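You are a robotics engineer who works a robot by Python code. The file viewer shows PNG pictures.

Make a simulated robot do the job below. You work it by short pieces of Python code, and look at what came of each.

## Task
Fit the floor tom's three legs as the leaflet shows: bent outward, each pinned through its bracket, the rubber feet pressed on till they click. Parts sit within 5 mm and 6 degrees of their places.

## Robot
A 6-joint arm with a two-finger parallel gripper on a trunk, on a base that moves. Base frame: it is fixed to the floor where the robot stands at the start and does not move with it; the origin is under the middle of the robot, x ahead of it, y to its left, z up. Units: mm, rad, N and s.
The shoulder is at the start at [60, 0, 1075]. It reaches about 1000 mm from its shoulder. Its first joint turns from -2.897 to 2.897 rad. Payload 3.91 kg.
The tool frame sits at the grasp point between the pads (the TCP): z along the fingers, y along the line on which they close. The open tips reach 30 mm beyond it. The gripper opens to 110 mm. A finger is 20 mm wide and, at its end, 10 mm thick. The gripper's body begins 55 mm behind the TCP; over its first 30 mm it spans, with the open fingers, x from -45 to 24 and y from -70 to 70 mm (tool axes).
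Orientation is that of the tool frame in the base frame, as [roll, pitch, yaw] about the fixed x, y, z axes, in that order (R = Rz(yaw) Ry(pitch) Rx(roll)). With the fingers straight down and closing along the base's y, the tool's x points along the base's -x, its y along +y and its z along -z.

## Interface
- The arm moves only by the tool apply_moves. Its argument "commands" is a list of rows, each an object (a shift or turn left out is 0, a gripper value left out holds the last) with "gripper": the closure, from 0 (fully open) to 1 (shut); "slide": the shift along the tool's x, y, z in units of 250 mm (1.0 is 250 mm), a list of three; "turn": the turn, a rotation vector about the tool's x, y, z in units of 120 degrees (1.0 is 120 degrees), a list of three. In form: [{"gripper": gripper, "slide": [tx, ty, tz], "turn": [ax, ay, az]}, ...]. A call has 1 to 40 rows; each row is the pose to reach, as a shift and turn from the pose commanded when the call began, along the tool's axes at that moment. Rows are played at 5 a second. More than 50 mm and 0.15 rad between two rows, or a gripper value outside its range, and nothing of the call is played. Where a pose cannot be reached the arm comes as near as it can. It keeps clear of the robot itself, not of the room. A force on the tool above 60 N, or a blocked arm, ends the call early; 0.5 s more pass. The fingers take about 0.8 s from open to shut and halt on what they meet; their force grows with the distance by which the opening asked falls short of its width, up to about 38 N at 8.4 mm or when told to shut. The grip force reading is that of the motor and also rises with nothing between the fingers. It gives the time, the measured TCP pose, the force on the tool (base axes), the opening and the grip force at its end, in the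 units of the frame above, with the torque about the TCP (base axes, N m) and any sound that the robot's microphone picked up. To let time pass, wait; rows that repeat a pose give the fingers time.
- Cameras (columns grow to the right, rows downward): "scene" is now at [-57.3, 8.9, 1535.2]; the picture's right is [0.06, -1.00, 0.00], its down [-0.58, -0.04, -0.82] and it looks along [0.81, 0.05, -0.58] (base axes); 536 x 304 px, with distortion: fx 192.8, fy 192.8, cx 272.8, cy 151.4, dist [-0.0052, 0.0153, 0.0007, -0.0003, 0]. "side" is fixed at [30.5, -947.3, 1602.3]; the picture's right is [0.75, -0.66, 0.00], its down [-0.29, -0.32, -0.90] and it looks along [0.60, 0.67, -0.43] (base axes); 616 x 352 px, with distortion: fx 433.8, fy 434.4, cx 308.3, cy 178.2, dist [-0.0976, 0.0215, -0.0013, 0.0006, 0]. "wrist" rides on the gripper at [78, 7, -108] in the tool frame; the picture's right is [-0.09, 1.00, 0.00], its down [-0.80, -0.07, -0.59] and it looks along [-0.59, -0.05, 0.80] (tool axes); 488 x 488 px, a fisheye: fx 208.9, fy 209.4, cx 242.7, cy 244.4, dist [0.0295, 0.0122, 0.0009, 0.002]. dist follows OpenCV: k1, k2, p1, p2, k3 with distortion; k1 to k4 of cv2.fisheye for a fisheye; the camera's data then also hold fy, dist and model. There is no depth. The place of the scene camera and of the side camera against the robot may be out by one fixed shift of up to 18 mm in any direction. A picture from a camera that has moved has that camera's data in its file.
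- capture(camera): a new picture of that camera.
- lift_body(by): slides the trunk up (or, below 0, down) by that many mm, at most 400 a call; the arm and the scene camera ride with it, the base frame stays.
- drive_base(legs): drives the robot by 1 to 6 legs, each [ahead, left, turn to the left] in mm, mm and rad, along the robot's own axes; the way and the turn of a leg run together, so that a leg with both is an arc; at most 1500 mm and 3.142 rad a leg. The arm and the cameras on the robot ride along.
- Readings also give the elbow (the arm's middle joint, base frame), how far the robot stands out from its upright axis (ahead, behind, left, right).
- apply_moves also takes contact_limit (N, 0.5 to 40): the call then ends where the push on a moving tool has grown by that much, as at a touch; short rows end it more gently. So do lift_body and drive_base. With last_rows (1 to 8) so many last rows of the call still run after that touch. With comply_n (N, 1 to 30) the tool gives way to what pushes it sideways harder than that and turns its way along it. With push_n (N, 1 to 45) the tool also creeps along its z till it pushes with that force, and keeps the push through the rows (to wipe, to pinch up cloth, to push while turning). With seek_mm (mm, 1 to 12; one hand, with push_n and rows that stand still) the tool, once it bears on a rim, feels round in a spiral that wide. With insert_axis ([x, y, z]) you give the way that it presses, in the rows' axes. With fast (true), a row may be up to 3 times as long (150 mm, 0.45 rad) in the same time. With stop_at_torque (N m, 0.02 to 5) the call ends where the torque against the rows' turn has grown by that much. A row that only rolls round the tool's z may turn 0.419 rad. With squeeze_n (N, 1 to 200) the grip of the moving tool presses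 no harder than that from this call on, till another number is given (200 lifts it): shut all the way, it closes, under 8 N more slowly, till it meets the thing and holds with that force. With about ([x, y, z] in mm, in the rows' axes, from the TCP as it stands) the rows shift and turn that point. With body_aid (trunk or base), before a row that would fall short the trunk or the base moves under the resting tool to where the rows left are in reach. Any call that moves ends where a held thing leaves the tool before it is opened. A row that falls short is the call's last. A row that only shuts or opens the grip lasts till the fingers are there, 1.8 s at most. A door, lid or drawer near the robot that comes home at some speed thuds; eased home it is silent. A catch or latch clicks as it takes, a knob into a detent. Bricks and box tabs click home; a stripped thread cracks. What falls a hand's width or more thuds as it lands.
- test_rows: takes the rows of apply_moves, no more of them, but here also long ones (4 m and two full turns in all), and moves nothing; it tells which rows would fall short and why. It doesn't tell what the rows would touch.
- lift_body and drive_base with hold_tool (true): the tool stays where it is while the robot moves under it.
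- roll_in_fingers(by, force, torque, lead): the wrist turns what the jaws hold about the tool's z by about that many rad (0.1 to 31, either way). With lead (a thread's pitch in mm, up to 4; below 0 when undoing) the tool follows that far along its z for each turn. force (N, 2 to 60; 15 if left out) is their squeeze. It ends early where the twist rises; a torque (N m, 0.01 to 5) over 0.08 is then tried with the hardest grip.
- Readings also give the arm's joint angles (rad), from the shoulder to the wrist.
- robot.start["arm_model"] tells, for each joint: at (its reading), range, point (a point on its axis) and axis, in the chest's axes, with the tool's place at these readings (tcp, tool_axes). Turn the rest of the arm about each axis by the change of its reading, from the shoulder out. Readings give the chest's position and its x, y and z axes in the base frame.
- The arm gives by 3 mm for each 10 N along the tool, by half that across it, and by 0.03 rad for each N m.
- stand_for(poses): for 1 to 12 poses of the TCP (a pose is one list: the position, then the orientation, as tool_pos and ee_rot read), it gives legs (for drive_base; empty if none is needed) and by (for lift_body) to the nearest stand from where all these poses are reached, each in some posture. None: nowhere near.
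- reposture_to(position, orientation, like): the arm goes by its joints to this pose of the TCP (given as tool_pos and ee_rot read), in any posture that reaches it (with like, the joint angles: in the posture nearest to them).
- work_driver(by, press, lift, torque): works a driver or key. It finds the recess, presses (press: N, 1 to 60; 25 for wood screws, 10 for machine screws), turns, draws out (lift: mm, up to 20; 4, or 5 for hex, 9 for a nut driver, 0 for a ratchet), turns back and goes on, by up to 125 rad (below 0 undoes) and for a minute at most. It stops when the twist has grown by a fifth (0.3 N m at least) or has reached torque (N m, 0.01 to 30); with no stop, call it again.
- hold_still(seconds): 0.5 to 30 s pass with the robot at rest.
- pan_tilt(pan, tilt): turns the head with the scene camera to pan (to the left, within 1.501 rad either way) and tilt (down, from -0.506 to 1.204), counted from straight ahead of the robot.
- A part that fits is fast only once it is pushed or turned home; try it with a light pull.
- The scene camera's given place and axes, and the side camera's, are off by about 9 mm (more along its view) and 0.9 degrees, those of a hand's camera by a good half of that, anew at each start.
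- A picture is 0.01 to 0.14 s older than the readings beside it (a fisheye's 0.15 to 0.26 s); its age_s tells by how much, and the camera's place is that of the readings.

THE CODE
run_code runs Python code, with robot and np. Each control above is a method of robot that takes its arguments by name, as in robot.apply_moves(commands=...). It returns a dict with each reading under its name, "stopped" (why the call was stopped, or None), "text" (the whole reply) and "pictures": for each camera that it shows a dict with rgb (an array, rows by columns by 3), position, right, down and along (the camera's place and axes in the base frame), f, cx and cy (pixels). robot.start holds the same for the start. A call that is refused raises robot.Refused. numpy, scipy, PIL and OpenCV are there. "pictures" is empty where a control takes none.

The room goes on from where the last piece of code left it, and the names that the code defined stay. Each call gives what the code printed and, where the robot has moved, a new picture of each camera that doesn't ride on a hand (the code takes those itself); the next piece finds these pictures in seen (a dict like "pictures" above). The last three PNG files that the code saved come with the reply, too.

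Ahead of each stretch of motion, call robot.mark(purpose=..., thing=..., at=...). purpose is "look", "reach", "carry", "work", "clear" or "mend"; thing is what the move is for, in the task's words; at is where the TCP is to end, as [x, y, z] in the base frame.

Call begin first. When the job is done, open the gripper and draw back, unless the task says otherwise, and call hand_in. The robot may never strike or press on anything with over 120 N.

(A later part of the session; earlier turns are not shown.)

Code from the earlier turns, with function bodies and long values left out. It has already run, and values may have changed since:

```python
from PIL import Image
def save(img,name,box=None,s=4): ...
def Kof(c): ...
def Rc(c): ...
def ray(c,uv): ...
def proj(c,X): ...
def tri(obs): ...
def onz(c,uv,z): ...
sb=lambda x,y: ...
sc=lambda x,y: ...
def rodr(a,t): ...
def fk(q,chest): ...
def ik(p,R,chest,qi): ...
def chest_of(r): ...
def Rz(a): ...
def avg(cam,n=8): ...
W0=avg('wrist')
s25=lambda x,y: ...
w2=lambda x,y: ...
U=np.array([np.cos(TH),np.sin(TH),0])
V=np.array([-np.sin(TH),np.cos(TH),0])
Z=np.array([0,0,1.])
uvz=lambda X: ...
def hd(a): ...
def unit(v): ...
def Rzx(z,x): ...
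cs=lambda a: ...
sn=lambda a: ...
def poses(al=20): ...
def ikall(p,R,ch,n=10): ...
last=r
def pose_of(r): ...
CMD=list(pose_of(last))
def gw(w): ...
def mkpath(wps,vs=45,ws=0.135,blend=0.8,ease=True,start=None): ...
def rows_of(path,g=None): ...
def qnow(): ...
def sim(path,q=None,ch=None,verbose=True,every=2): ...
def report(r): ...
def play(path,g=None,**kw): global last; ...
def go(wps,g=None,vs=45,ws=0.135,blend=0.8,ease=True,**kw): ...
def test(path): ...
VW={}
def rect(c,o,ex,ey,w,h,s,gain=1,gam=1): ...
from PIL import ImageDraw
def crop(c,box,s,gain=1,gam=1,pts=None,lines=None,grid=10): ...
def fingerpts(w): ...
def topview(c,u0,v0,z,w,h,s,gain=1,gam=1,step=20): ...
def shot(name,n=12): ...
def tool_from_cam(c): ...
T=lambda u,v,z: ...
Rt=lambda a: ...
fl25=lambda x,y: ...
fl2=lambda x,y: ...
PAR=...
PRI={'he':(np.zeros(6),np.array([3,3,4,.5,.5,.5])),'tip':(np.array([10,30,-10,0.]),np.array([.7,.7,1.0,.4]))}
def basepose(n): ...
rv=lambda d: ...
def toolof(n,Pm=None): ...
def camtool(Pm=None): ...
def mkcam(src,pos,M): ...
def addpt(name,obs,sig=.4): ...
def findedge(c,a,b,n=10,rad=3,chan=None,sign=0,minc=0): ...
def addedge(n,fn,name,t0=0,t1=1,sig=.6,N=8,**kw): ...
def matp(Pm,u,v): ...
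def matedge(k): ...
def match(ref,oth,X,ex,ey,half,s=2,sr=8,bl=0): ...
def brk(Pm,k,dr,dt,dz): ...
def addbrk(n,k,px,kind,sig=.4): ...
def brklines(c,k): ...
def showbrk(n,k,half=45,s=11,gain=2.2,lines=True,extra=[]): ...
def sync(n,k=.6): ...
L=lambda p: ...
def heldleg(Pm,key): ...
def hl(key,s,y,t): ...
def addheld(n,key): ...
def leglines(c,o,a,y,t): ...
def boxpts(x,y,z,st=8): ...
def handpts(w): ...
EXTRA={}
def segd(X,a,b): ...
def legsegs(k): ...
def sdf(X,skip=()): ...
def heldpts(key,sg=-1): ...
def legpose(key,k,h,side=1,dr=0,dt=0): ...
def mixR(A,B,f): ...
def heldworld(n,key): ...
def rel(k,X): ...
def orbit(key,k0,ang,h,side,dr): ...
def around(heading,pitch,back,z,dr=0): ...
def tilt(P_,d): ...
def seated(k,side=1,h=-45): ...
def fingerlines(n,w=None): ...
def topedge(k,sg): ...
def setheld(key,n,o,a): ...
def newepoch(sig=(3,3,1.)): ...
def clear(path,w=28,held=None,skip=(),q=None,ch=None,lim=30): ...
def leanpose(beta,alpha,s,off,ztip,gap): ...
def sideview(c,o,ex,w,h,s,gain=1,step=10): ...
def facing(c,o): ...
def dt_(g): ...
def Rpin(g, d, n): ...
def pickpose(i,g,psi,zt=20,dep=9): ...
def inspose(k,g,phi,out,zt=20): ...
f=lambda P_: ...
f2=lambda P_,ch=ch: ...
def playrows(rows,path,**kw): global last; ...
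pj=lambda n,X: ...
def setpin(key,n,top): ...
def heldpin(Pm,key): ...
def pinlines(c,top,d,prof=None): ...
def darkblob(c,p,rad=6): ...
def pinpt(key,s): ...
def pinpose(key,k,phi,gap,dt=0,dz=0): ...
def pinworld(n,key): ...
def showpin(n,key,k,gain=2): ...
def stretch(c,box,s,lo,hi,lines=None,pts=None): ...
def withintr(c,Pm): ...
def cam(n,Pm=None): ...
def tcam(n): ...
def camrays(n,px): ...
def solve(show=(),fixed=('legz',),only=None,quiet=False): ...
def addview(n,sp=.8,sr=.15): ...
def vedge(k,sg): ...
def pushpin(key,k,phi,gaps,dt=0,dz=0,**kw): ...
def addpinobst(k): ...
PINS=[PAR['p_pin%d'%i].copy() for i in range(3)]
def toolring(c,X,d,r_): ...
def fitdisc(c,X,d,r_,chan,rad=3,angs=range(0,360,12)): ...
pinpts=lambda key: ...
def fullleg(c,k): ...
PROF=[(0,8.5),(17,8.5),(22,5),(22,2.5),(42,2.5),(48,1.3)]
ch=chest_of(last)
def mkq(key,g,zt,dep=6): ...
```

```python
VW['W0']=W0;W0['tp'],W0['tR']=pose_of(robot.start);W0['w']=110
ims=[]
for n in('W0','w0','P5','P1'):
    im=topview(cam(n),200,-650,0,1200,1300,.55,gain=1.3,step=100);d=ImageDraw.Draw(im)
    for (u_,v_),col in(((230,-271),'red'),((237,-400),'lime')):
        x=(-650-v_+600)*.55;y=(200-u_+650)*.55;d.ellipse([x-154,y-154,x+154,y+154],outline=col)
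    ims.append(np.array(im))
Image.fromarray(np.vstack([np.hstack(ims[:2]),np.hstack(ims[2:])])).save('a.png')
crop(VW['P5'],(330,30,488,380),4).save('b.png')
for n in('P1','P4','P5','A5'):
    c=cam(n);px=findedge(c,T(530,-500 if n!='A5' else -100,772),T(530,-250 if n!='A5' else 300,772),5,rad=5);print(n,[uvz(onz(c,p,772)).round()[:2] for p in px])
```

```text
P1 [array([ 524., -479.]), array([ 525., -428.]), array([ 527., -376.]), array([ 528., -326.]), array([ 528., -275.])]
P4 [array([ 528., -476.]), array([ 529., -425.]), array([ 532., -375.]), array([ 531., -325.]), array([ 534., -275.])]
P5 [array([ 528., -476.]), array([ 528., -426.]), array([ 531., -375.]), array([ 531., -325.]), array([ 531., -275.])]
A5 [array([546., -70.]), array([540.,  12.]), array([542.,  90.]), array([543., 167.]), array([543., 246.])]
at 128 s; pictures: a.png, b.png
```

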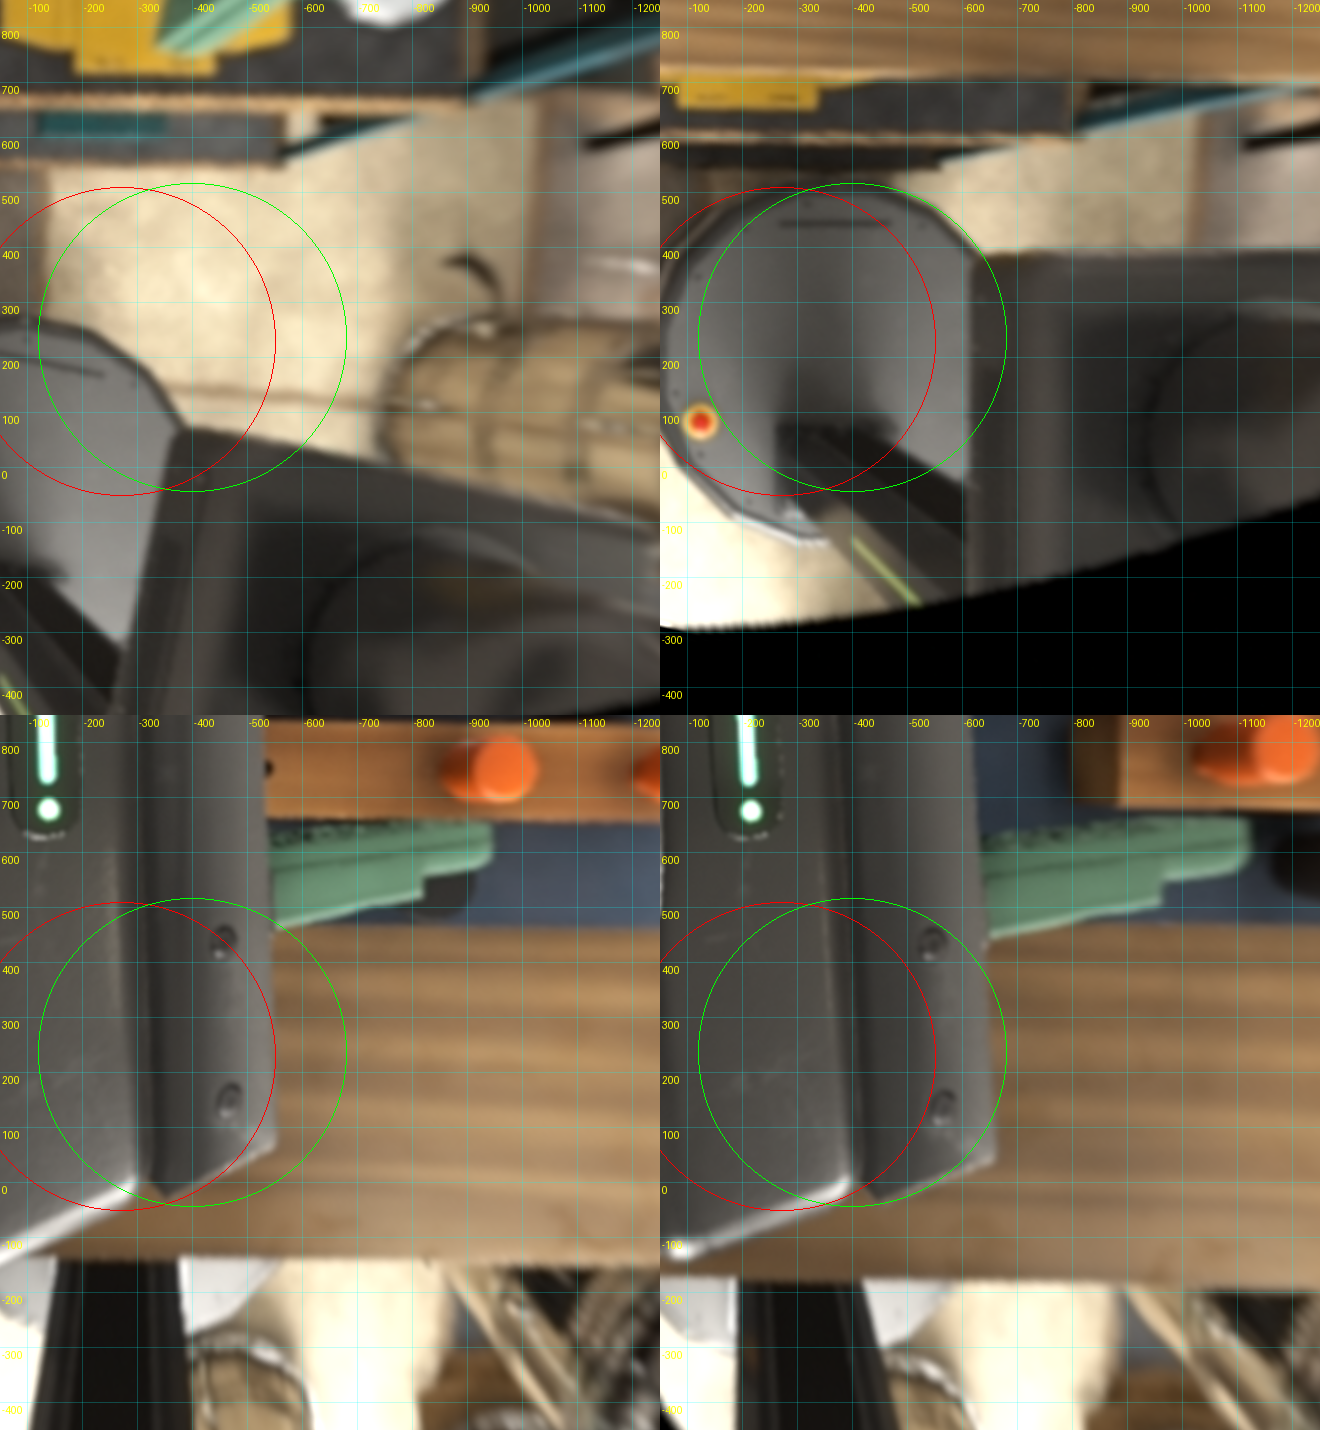

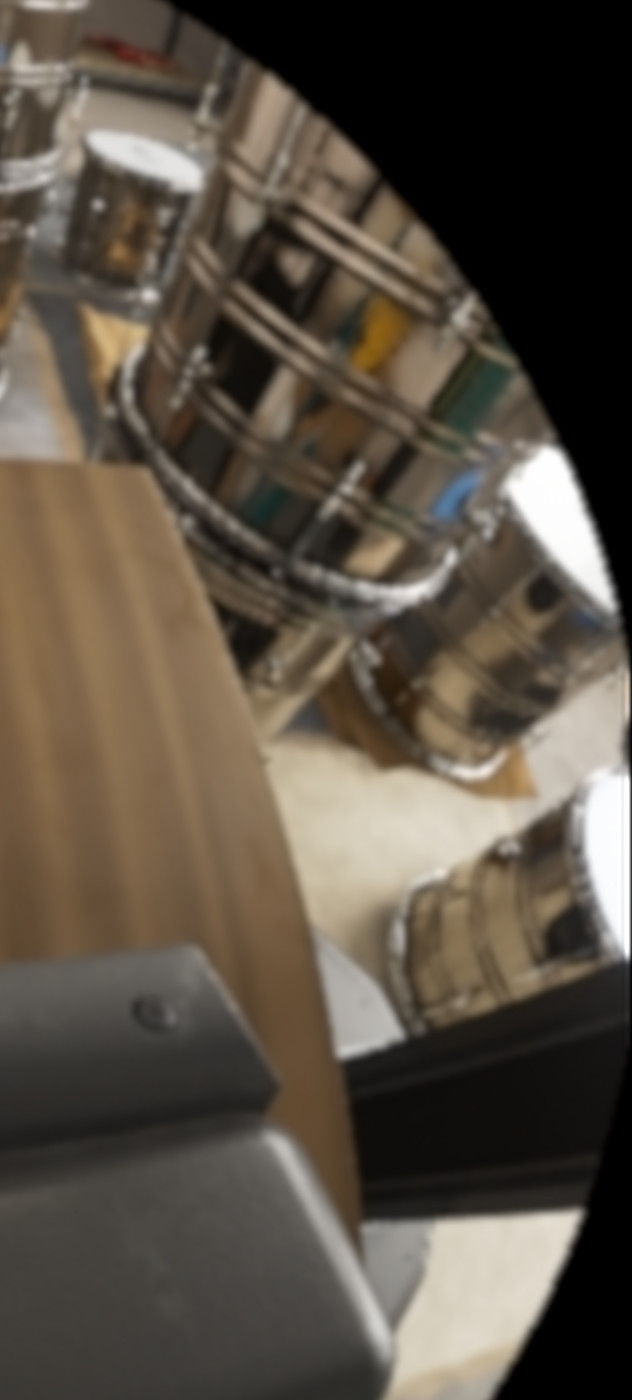

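```python
G2=-81;mkq('q2',G2,21)
c2=(ch[0]+U*5-V*130,ch[1])
for psi in(-25,-18,-12,-6):
    P_=pickpose(2,G2,psi,21,6);print(psi);clear([(P_[0]-30*P_[1][:,2]+10*Z,P_[1]),P_],28,q=np.array([-.2,1.4,2.1,-2.4,1.6,.2]),ch=c2,lim=22)
```

```text
-25
rows 2 ikerr 0.0 maxstep 0.23 qend [-0.15  1.44  2.18 -2.34  1.75  0.35] min|q5| 1.75 margin [2.59 0.62 0.4  0.53 0.25 2.58]
   {('fing', 'foot2'): (7.7, 1), ('fing', 'pin2'): (3.6, 1), ('body', 'table'): (12.0, 1), ('body', 'foot2'): (2.7, 1), ('body', 'block-10'): (7.9, 1), ('fing', 'foot1'): (12.4, 1), ('fing', 'block-10'): (8.3, 1), ('fing', 'block10'): (8.8, 1), ('fore', 'table'): (7.9, 1), ('wrist', 'table'): (13.9, 1)}
-18
rows 2 ikerr 0.0 maxstep 0.31 qend [-0.02  1.48  2.2  -2.57  1.87  0.28] min|q5| 1.87 margin [2.74 0.58 0.37 0.29 0.1  2.62]
   {('fing', 'foot2'): (7.6, 1), ('fing', 'pin2'): (3.6, 1), ('body', 'table'): (12.0, 1), ('body', 'foot2'): (6.3, 1), ('body', 'block-10'): (20.4, 1), ('fing', 'foot1'): (14.5, 1), ('fing', 'block-10'): (8.9, 1), ('fing', 'block10'): (8.6, 1), ('fore', 'table'): (7.9, 1), ('wrist', 'table'): (13.9, 1)}
-12
rows 2 ikerr 3.3 maxstep 0.41 qend [ 0.11  1.51  2.19 -2.8   1.95  0.18] min|q5| 1.95 margin [2.76 0.55 0.37 0.06 0.   2.74]
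   {('fing', 'foot2'): (9.4, 1), ('fing', 'pin2'): (3.6, 1), ('body', 'table'): (12.0, 1), ('body', 'foot2'): (10.4, 1), ('fing', 'foot1'): (15.9, 1), ('fing', 'block-10'): (9.2, 1), ('fing', 'block10'): (8.4, 1), ('wrist', 'table'): (13.9, 1)}
-6
rows 2 ikerr 14.9 maxstep 0.46 qend [ 0.13  1.52  2.19 -2.86  1.98  0.14] min|q5| 1.98 margin [2.74 0.53 0.37 0.   0.   2.84]
   {('fing', 'foot2'): (12.1, 1), ('fing', 'pin2'): (3.5, 1), ('body', 'table'): (12.0, 1), ('body', 'foot2'): (14.7, 1), ('fing', 'foot1'): (17.4, 1), ('fing', 'block-10'): (9.8, 1), ('fing', 'block10'): (8.3, 1), ('wrist', 'table'): (12.9, 1)}
at 128 s; pictures: none, as the robot has not moved
```

```python
aC=PAR['drum'][2]+240
CMD[0],CMD[1]=pinpose('q1',2,-105,-19.8,dt=2);p0,R0_=CMD
Pm_=(T(680,-290,965),Rpin(-60,-Z,hd(-38)))
w1=(p0+8*hd(aC)-38*R0_[:,2],R0_)
path1=[(p0,R0_)]+mkpath([w1],vs=18)
path2=mkpath([([830,250,950],mixR(R0_,Pm_[1],.1)),([740,70,965],mixR(R0_,Pm_[1],.6)),Pm_],start=w1,vs=36,blend=.9)
q=clear(path1+path2,30,lim=35)
for f_ in(.25,.5,.75,1): clear([Pm_],30,q=q,ch=(ch[0]+f_*(U*5-V*130),ch[1]),lim=45)
P_=pickpose(2,G2,-18,21,6);clear(mkpath([(P_[0]-8*P_[1][:,2]+26*Z,P_[1])],start=Pm_),28,q=q,ch=c2,lim=30)
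robot.mark(purpose='clear',thing='second pin',at=L(w1[0]))
r=play(path1,g=gw(30))
c=shot('C9',30);addview('C9')
def showpinned(n,k,half=40,s=9,gain=1.5):
    c=cam(n);a=PAR['drum'][2]+120*k;p=np.round(proj(c,brk(PAR,k,15,0,-22))).astype(int);box=(p[0]-half,p[1]-half,p[0]+half,p[1]+half)
    return Image.fromarray(np.hstack([np.array(crop(c,box,s,gain=gain,gam=.8,lines=l)) for l in(None,brklines(c,k)[:-1]+pinlines(c,brk(PAR,k,PAR['brk'][1]+22,0,-PAR['brk'][4]),-hd(a),PROF[:3]))]))
showpinned('C9',2).save('a.png')
```

```text
rows 21 ikerr 0.0 maxstep 0.16 qend [-0.33  0.74  2.31 -1.88  1.02 -0.1 ] min|q5| 1.02 margin [2.02 0.81 0.34 0.98 0.66 0.6 ]
   {('fing', 'drum'): (33.5, 0), ('fing', 'brk2'): (-1.4, 0), ('fing', 'leg2'): (9.1, 0), ('fing', 'pinin2'): (3.7, 0)}
rows 1 ikerr 0.0 maxstep 0.15 qend [-0.46  0.75  2.28 -1.74  1.02 -0.13] min|q5| 1.02 margin [2.4  1.31 0.38 1.13 0.98 2.87]
   {}
rows 1 ikerr 0.0 maxstep 0.28 qend [-0.58  0.76  2.23 -1.6   1.04 -0.17] min|q5| 1.04 margin [2.28 1.3  0.42 1.26 0.97 2.83]
   {}
rows 1 ikerr 0.0 maxstep 0.41 qend [-0.68  0.77  2.18 -1.47  1.06 -0.22] min|q5| 1.06 margin [2.18 1.29 0.47 1.39 0.95 2.78]
   {}
rows 1 ikerr 0.0 maxstep 0.52 qend [-0.77  0.78  2.12 -1.36  1.08 -0.27] min|q5| 1.08 margin [2.09 1.28 0.53 1.5  0.93 2.74]
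   {}
rows 6 ikerr 0.0 maxstep 0.4 qend [-0.04  1.41  2.26 -2.55  1.87  0.29] min|q5| 1.09 margin [2.13 0.64 0.35 0.31 0.14 2.68]
   {('fing', 'pin2'): (12.5, 5), ('body', 'foot2'): (20.2, 5)}
t 129.6 pos [882.  244.3 948.7] dp [1.081 1.006 0.704] drot(deg) [-0.18 -0.18 -0.41]
  F [0.2, -0.3, 0.5] T [0.03, 0.03, -0.04] w 30.0 gf 0.0 q [-0.752, 1.232, 0.0, 1.227, -1.623, 1.244, -2.407] chest [281.5, -216.5, 1074.8] STOP: None
  >> joints allow a turn about the tool's z of: [5.411, -0.524]
at 130 s; pictures: scene, side, a.png
```

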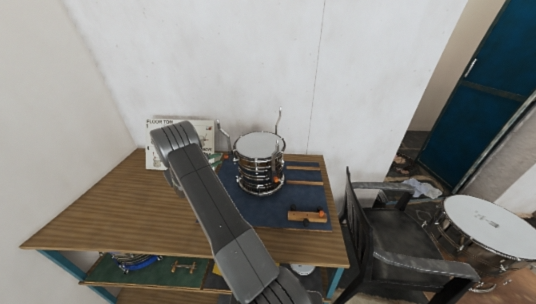

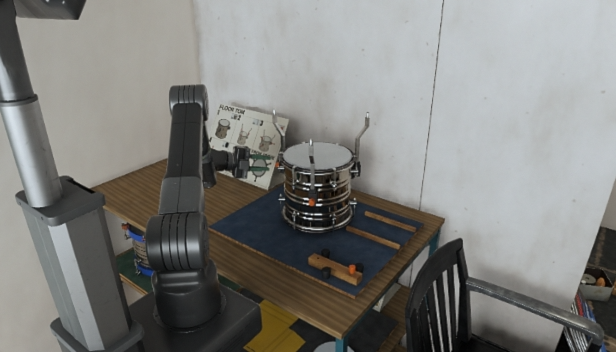

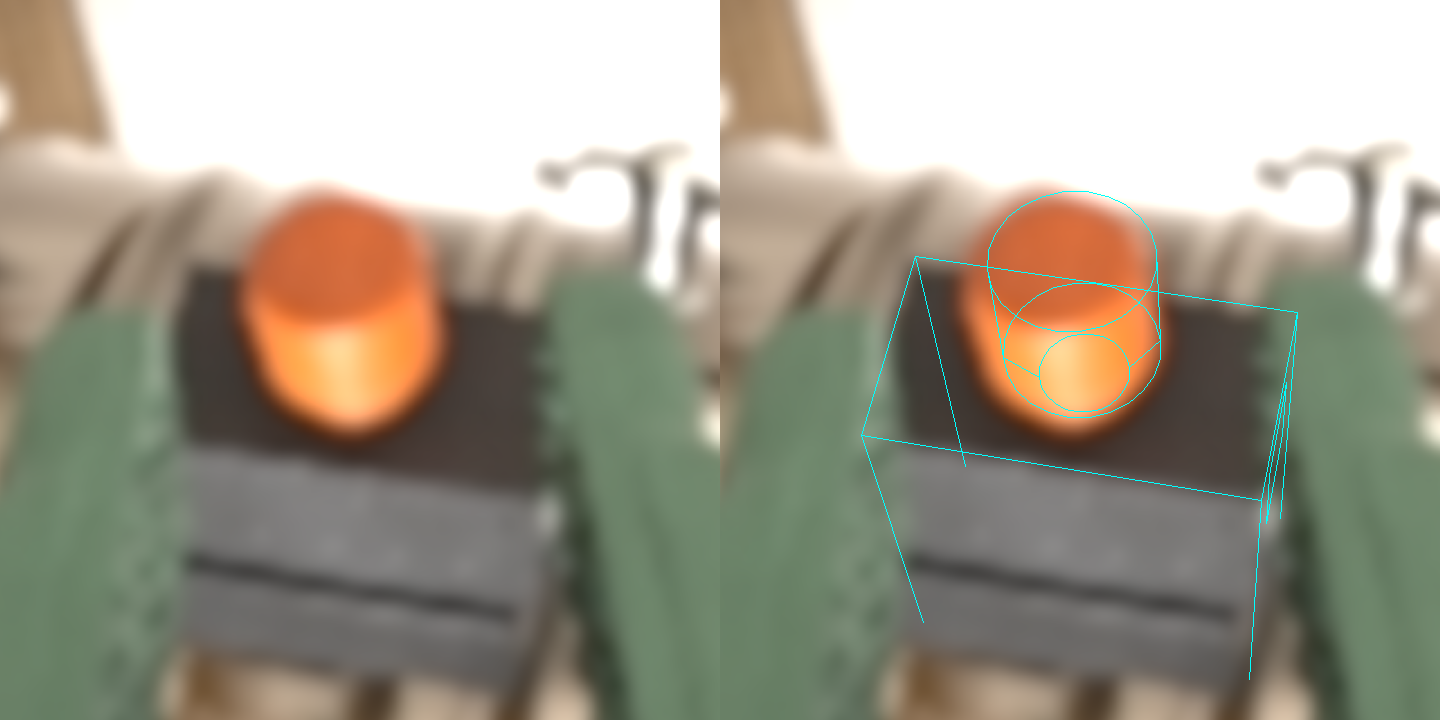

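```python
sync('C9',.7)
path2=mkpath([([830,250,950],mixR(R0_,Pm_[1],.1)),([740,70,965],mixR(R0_,Pm_[1],.6)),Pm_],vs=36,blend=.9);test(path2)
robot.mark(purpose='reach',thing='third pin',at=L(P_[0]))
r=play(path2,g=gw(28));assert not r['stopped']
r=robot.drive_base(legs=[[4.0,-130.0,0.0]]);last=r;CMD[0],CMD[1]=pose_of(r);print(r['text']);print(uvz(np.r_[r['robot x, y, heading'][:2],0]))
c=shot('P8');addview('P8');sync('P8',.5)
save(c['rgb'],'a.png',None,2)
topview(cam('P8'),716,-400,831.4,180,130,6,step=10).save('b.png')
```

```text
sync [0.3 0.7 0.8] [-0.15 -0.16 -0.37]
every row is in reach
t 133.8 pos [ 724.9 -140.5  964.5] dp [-0.535  1.783 -0.5  ] drot(deg) [-0.08  0.15  0.08]
  F [-0.9, 0.2, 0.3] T [0.01, 0.04, 0.03] w 27.4 gf 0.1 q [-0.335, 0.744, 0.0, 2.302, -1.874, 1.014, -0.11] chest [279.4, -218.0, 1074.9] STOP: None
  >> joints allow a turn about the tool's z of: [2.967, -2.793]
t: 135.2
tool_pos: [757.3, -267.1, 964.9]
ee_rot: [3.135, -1.046, -0.66]
wrist_force: [-0.2, -0.1, 0.2]
ft_torque: [-0.01, 0.01, -0.01]
grip_width: 27.4
gripper_force: 0.1
joint angles: [-0.333, 0.745, 0.0, 2.302, -1.876, 1.014, -0.108]
elbow: [589.5, -201.8, 1426.2]
trunk travel left (down, up): [-490.0, 50.0]
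robot x, y, heading: [306.3, -344.9, 0.213]
stands out: [490.0, 280.0, 280.0, 280.0]
chest position: [312.5, -344.0, 1074.7]
chest axes: [[0.9775, 0.2108, -0.0008], [-0.2108, 0.9775, -0.0012], [0.0006, 0.0013, 1.0]]
head pan, tilt: [0.063, 0.616]
[ 227.898 -401.046    0.   ]
sync [-0.5 -0.1 -0.6] [-0.01 -0.03  0.08]
at 135 s; pictures: scene, side, a.png, b.png
```

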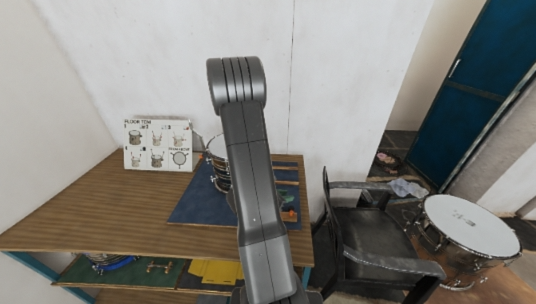

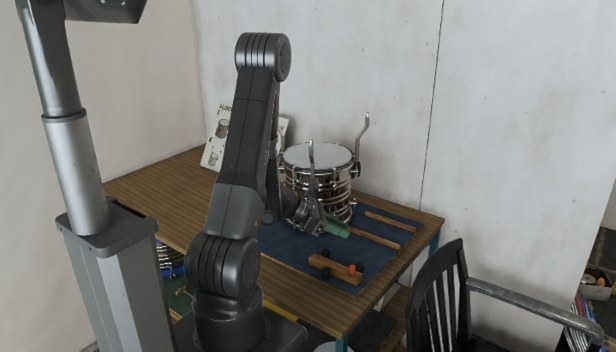

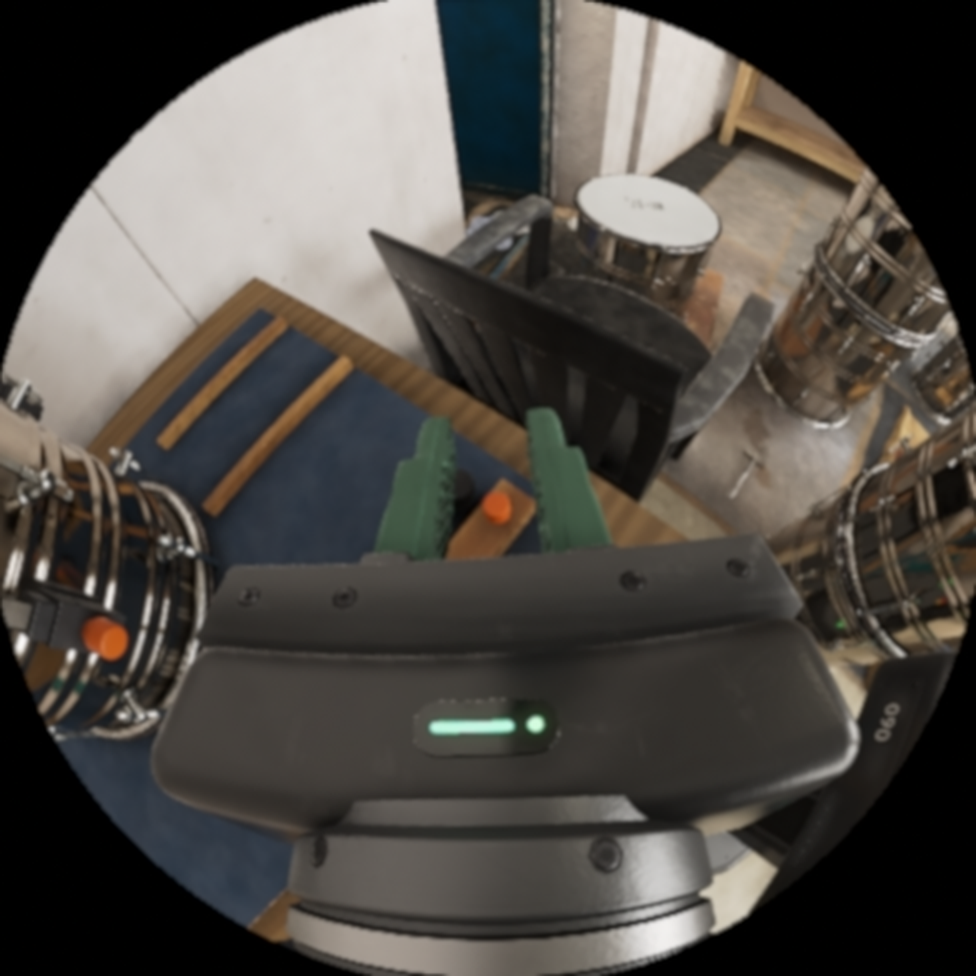

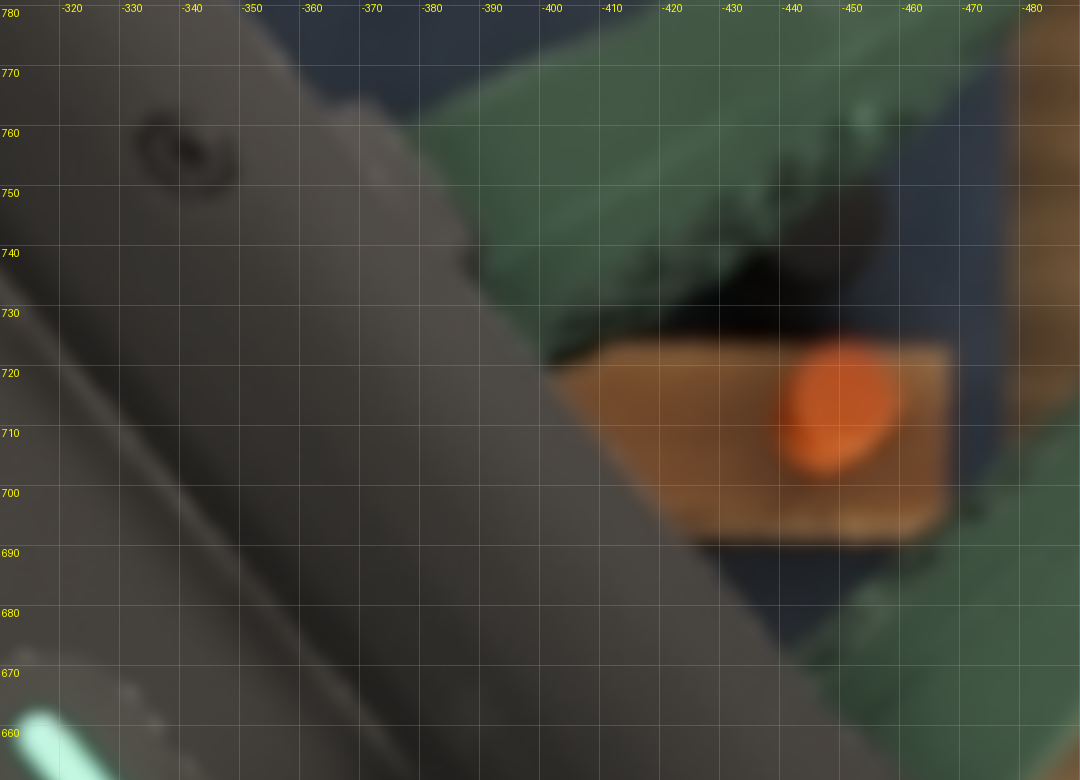

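```python
showpinned('P8',0).save('c.png')
P_=pickpose(2,G2,-19,21,6);pre=(P_[0]-8*P_[1][:,2]+22*Z,P_[1])
path=mkpath([pre],vs=18,ws=.08);q=clear(path,28);test(path+[P_]);clear([P_],28,q=q,lim=16)
q,e=ik(*pinpose('q2',1,100,14),chest_of(last),np.array([.2,1.6,.4,-1.5,-1.4,-.4]));print(q,e)
r=play(path)
c=shot('P9');addview('P9')
save(c['rgb'],'a.png',None,2)
c=cam('P9');X,r_=fitdisc(c,PINS[2],-Z,8.5,[1,-.7,0],rad=4);print(uvz(PINS[2]),uvz(X),r_)
crop(c,(205,190,285,285),9,lines=[toolring(c,PINS[2],-Z,8.5)],pts=toolring(c,X,-Z,r_)).save('b.png')
```

```text
rows 8 ikerr 0.0 maxstep 0.14 qend [-0.07  1.42  2.25 -2.51  1.85  0.31] min|q5| 1.05 margin [2.54 0.64 0.32 0.36 0.16 2.69]
   {('fing', 'pin2'): (9.4, 7), ('body', 'foot2'): (17.9, 7), ('fing', 'foot2'): (29.0, 7)}
every row is in reach
rows 1 ikerr 0.0 maxstep 0.06 qend [-0.05  1.47  2.19 -2.53  1.85  0.3 ] min|q5| 1.85 margin [2.81 0.59 0.46 0.33 0.16 2.71]
   {('body', 'table'): (12.0, 0), ('body', 'foot2'): (5.9, 0), ('fing', 'foot1'): (14.2, 0), ('fing', 'foot2'): (7.5, 0), ('fing', 'pin2'): (3.6, 0), ('fing', 'block-10'): (8.8, 0), ('fing', 'block10'): (8.6, 0), ('fore', 'table'): (7.9, 0), ('wrist', 'table'): (13.9, 0)}
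[ 0.112  1.612  0.377 -1.619 -1.247 -0.359] 1.4820836652125354e-12
t 137.3 pos [ 765.1 -286.   851.7] dp [-0.304 -1.303 -0.378] drot(deg) [-0.08 -0.11  0.12]
  F [0.4, 0.3, -0.5] T [0.03, -0.02, 0.03] w 27.4 gf 0.1 q [-0.058, 1.422, 0.0, 2.25, -2.522, 1.855, 0.302] chest [313.5, -345.2, 1074.9] STOP: None
  >> joints allow a turn about the tool's z of: [2.618, -3.316]
[ 714.038 -452.364  831.542] [ 713.615 -453.824  831.542] 8.95189140211914
at 137 s; pictures: scene, side, c.png, a.png, b.png
```

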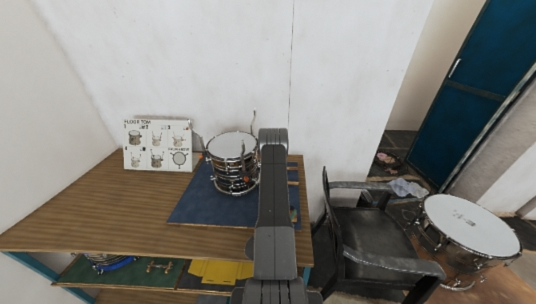

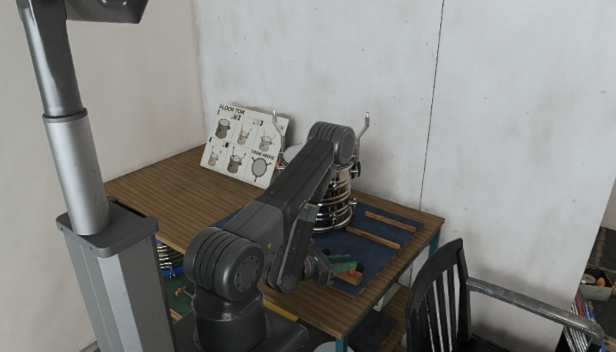

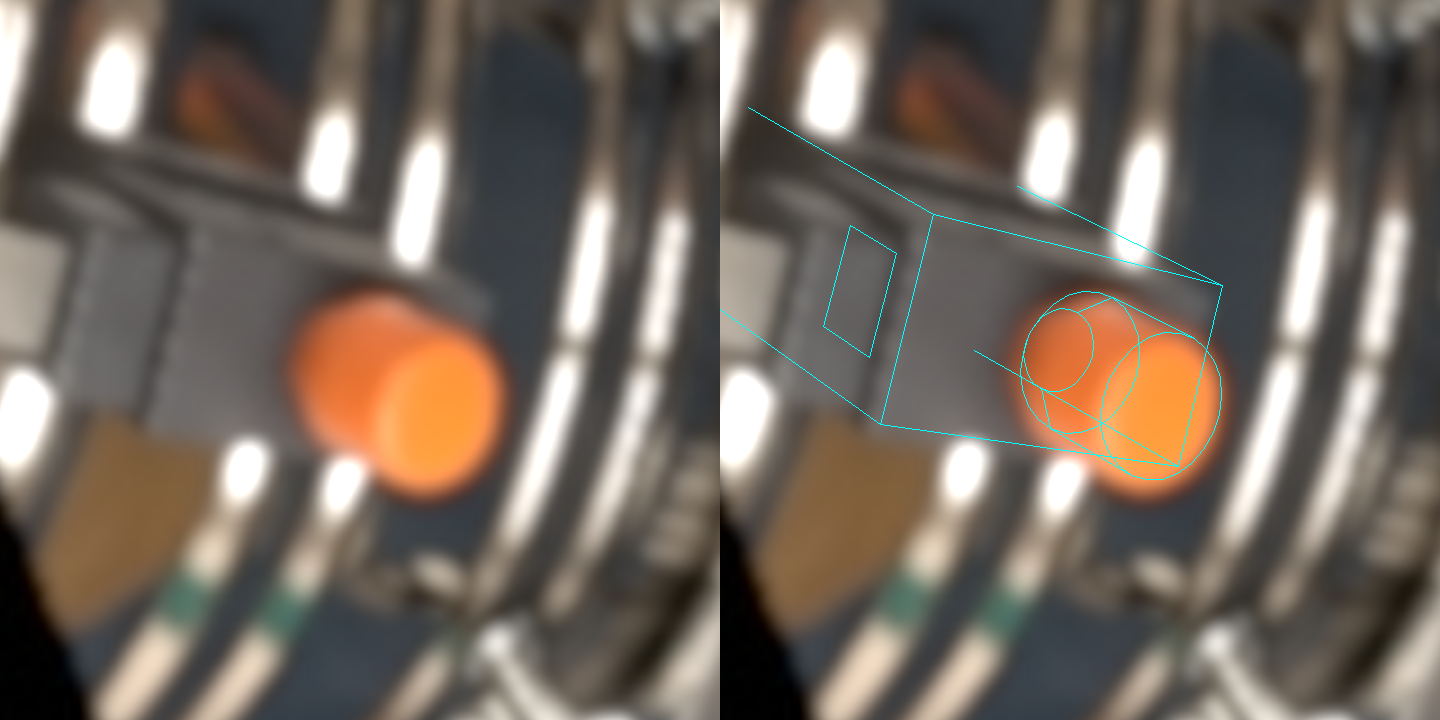

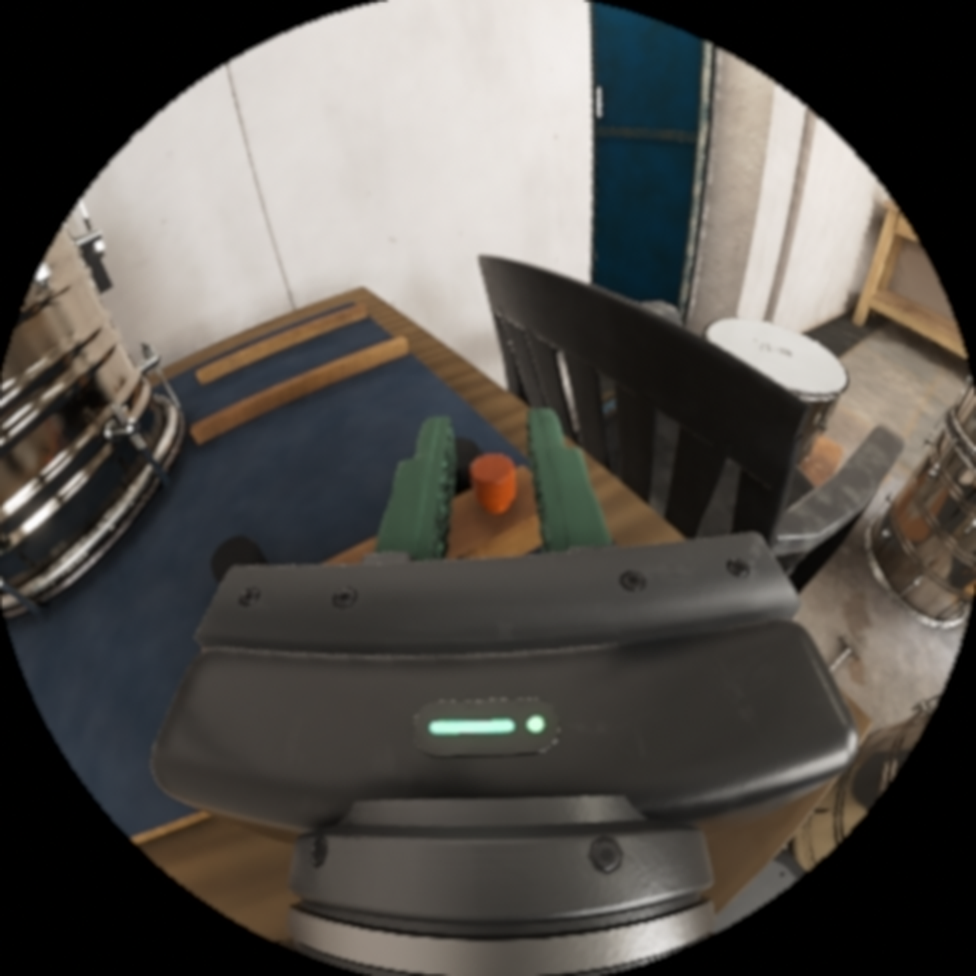

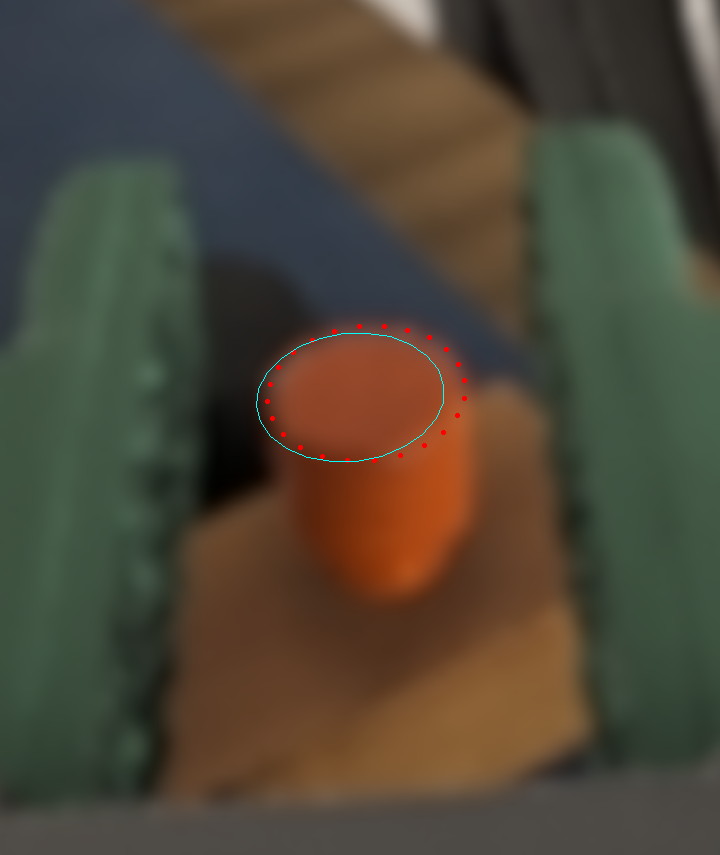

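```python
PINS[2]=X.copy();CMD[0],CMD[1]=toolof('P9')
Pk=pickpose(2,G2,-19,21,6.5)
r=go([(Pk[0]-2*Pk[1][:,2]+9*Z,Pk[1]),Pk],vs=10,blend=.3,contact_limit=5);assert not r['stopped'] and 'leant' not in r['text']
c=shot('P10');addview('P10')
tt=Pk[1].T@(PINS[2]-Pk[0]);c=tcam('P10');X,r_=fitdisc(c,tt,dt_(G2),8.5,[1,-.7,0],rad=4);print(tt,X,r_)
assert abs(X[1])<3
Pk=(Pk[0]+X[1]*Pk[1][:,1],Pk[1])
r=play([Pk,Pk],g=1.0)
c=shot('P11');addview('P11');setpin('q2','P11',PINS[2]);del EXTRA['pin2']
robot.mark(purpose='carry',thing='third pin into the far bracket',at=L(pinpose('q2',1,100,-20)[0]))
r=play([(Pk[0]+Z*h,Pk[1]) for h in(3,9,17,27,40,52,60)])
c=shot('P12',30);addview('P12');c=tcam('P12')
Image.fromarray(np.hstack([np.array(crop(c,(215,195,275,285),11,gain=1.5,lines=l)) for l in(None,pinlines(c,*heldpin(PAR,'q2')))])).save('b.png')
ch=chest_of(last)
Pv=pinpose('q2',1,100,22,dt=-60,dz=40)
qv,e=ik(*Pv,ch,np.array([.2,1.6,.4,-1.5,-1.4,-.4]));print(Pv[0],qv,e)
qa=qnow()
def jpath(qa,qb,n): return [fk(qa+(qb-qa)*f,ch)[:2] for f in np.linspace(0,1,n+1)[1:]]
jp=jpath(qa,qv,24);print(np.array([uvz(p) for p,R in jp[::2]]).round());clear(jp,17,pinpts('q2'),lim=60)
```

```text
t 138.7 pos [ 772.7 -287.2  827.6] dp [-0.065  1.585 -0.727] drot(deg) [-0.1  -0.1   0.06]
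  F [0.0, 0.2, -0.5] T [-0.02, -0.02, 0.0] w 27.4 gf 0.0 q [-0.042, 1.478, 0.0, 2.192, -2.538, 1.857, 0.293] chest [313.6, -345.1, 1074.9] STOP: None
  >> joints allow a turn about the tool's z of: [2.618, -3.316]
[ 6.42   0.    19.983] [ 6.278  0.26  19.09 ] 8.51654472915587
t 139.7 pos [ 771.7 -288.6  827.6] dp [-0.98   0.431 -0.727] drot(deg) [ 0.16  0.11 -0.34]
  F [-0.3, 0.9, 1.8] T [-0.04, -0.02, -0.02] w 16.3 gf 37.8 q [-0.045, 1.475, 0.0, 2.192, -2.531, 1.848, 0.298] chest [313.5, -345.2, 1074.9] STOP: None
  >> joints allow a turn about the tool's z of: [2.618, -3.142]
top [ 7.264 -0.034 21.162] d [-0.987  0.003  0.159]
t 141.5 pos [ 772.7 -290.1  886.6] dp [ 0.02  -1.069 -1.727] drot(deg) [ 0.22  0.15 -0.23]
  F [-0.3, -0.7, -0.4] T [0.05, 0.0, 0.01] w 16.3 gf 38.0 q [-0.04, 1.297, 0.0, 2.293, -2.548, 1.785, 0.251] chest [313.5, -345.2, 1074.8] STOP: None
  >> joints allow a turn about the tool's z of: [2.618, -3.142]
[1156.331 -114.399  979.112] [ 0.19   1.468  0.585 -1.635 -1.315 -0.43 ] 1.5312268728292539e-12
[[ 712. -458.  861.]
 [ 740. -479.  811.]
 [ 770. -491.  766.]
 [ 803. -493.  728.]
 [ 842. -485.  700.]
 [ 886. -468.  684.]
 [ 935. -445.  685.]
 [ 986. -419.  703.]
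 [1034. -394.  741.]
 [1074. -372.  795.]
 [1101. -358.  864.]
 [1110. -352.  940.]]
rows 24 ikerr 0.0 maxstep 0.13 qend [ 0.19  1.47  0.58 -1.63 -1.32 -0.43] min|q5| 0.02 margin [2.67 0.59 0.43 0.35 0.35 2.57]
   {('body', 'table'): (-84.4, 11), ('body', 'foot0'): (4.7, 5), ('body', 'foot2'): (-13.1, 2), ('body', 'block-10'): (-4.6, 5), ('body', 'block10'): (-5.7, 5), ('fing', 'foot1'): (-12.4, 2), ('fing', 'foot2'): (34.3, 1), ('fing', 'block-10'): (-4.7, 3), ('fing', 'block10'): (-4.1, 3), ('held', 'table'): (-138.9, 10), ('held', 'foot1'): (14.9, 1), ('held', 'block-10'): (23.7, 0), ('held', 'block10'): (9.9, 1), ('fore', 'table'): (3.0, 8), ('wrist', 'table'): (-36.1, 10), ('wrist', 'foot2'): (-34.8, 4), ('fing', 'table'): (-133.7, 11), ('fing', 'chair'): (31.3, 5), ('wrist', 'block-10'): (-36.5, 5), ('body', 'chair'): (44.4, 6), ('body', 'foot1'): (-11.8, 8), ('fore', 'foot2'): (-23.0, 6), ('fore', 'block-10'): (-19.3, 6), ('wrist', 'block10'): (-42.3, 6), ('held', 'chair'): (49.8, 5), ('fore', 'block10'): (-21.4, 7), ('wrist', 'foot0'): (1.3, 7), ('wrist', 'foot1'): (-29.8, 7), ('cam', 'foot1'): (24.9, 6), ('cam', 'block-10'): (46.8, 5), ('cam', 'block10'): (36.9, 6), ('fore', 'foot0'): (-12.4, 8), ('cam', 'chair'): (16.5, 16), ('fore', 'foot1'): (0.0, 9), ('cam', 'table'): (-7.5, 13), ('fore', 'lug'): (59.4, 11), ('body', 'drum'): (57.1, 15), ('fore', 'chair'): (-7.6, 20), ('body', 'lug'): (49.0, 16), ('wrist', 'chair'): (9.4, 20), ('held', 'lug'): (54.2, 18), ('held', 'brk1'): (48.8, 22)}
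at 142 s; pictures: scene, side, b.png
```

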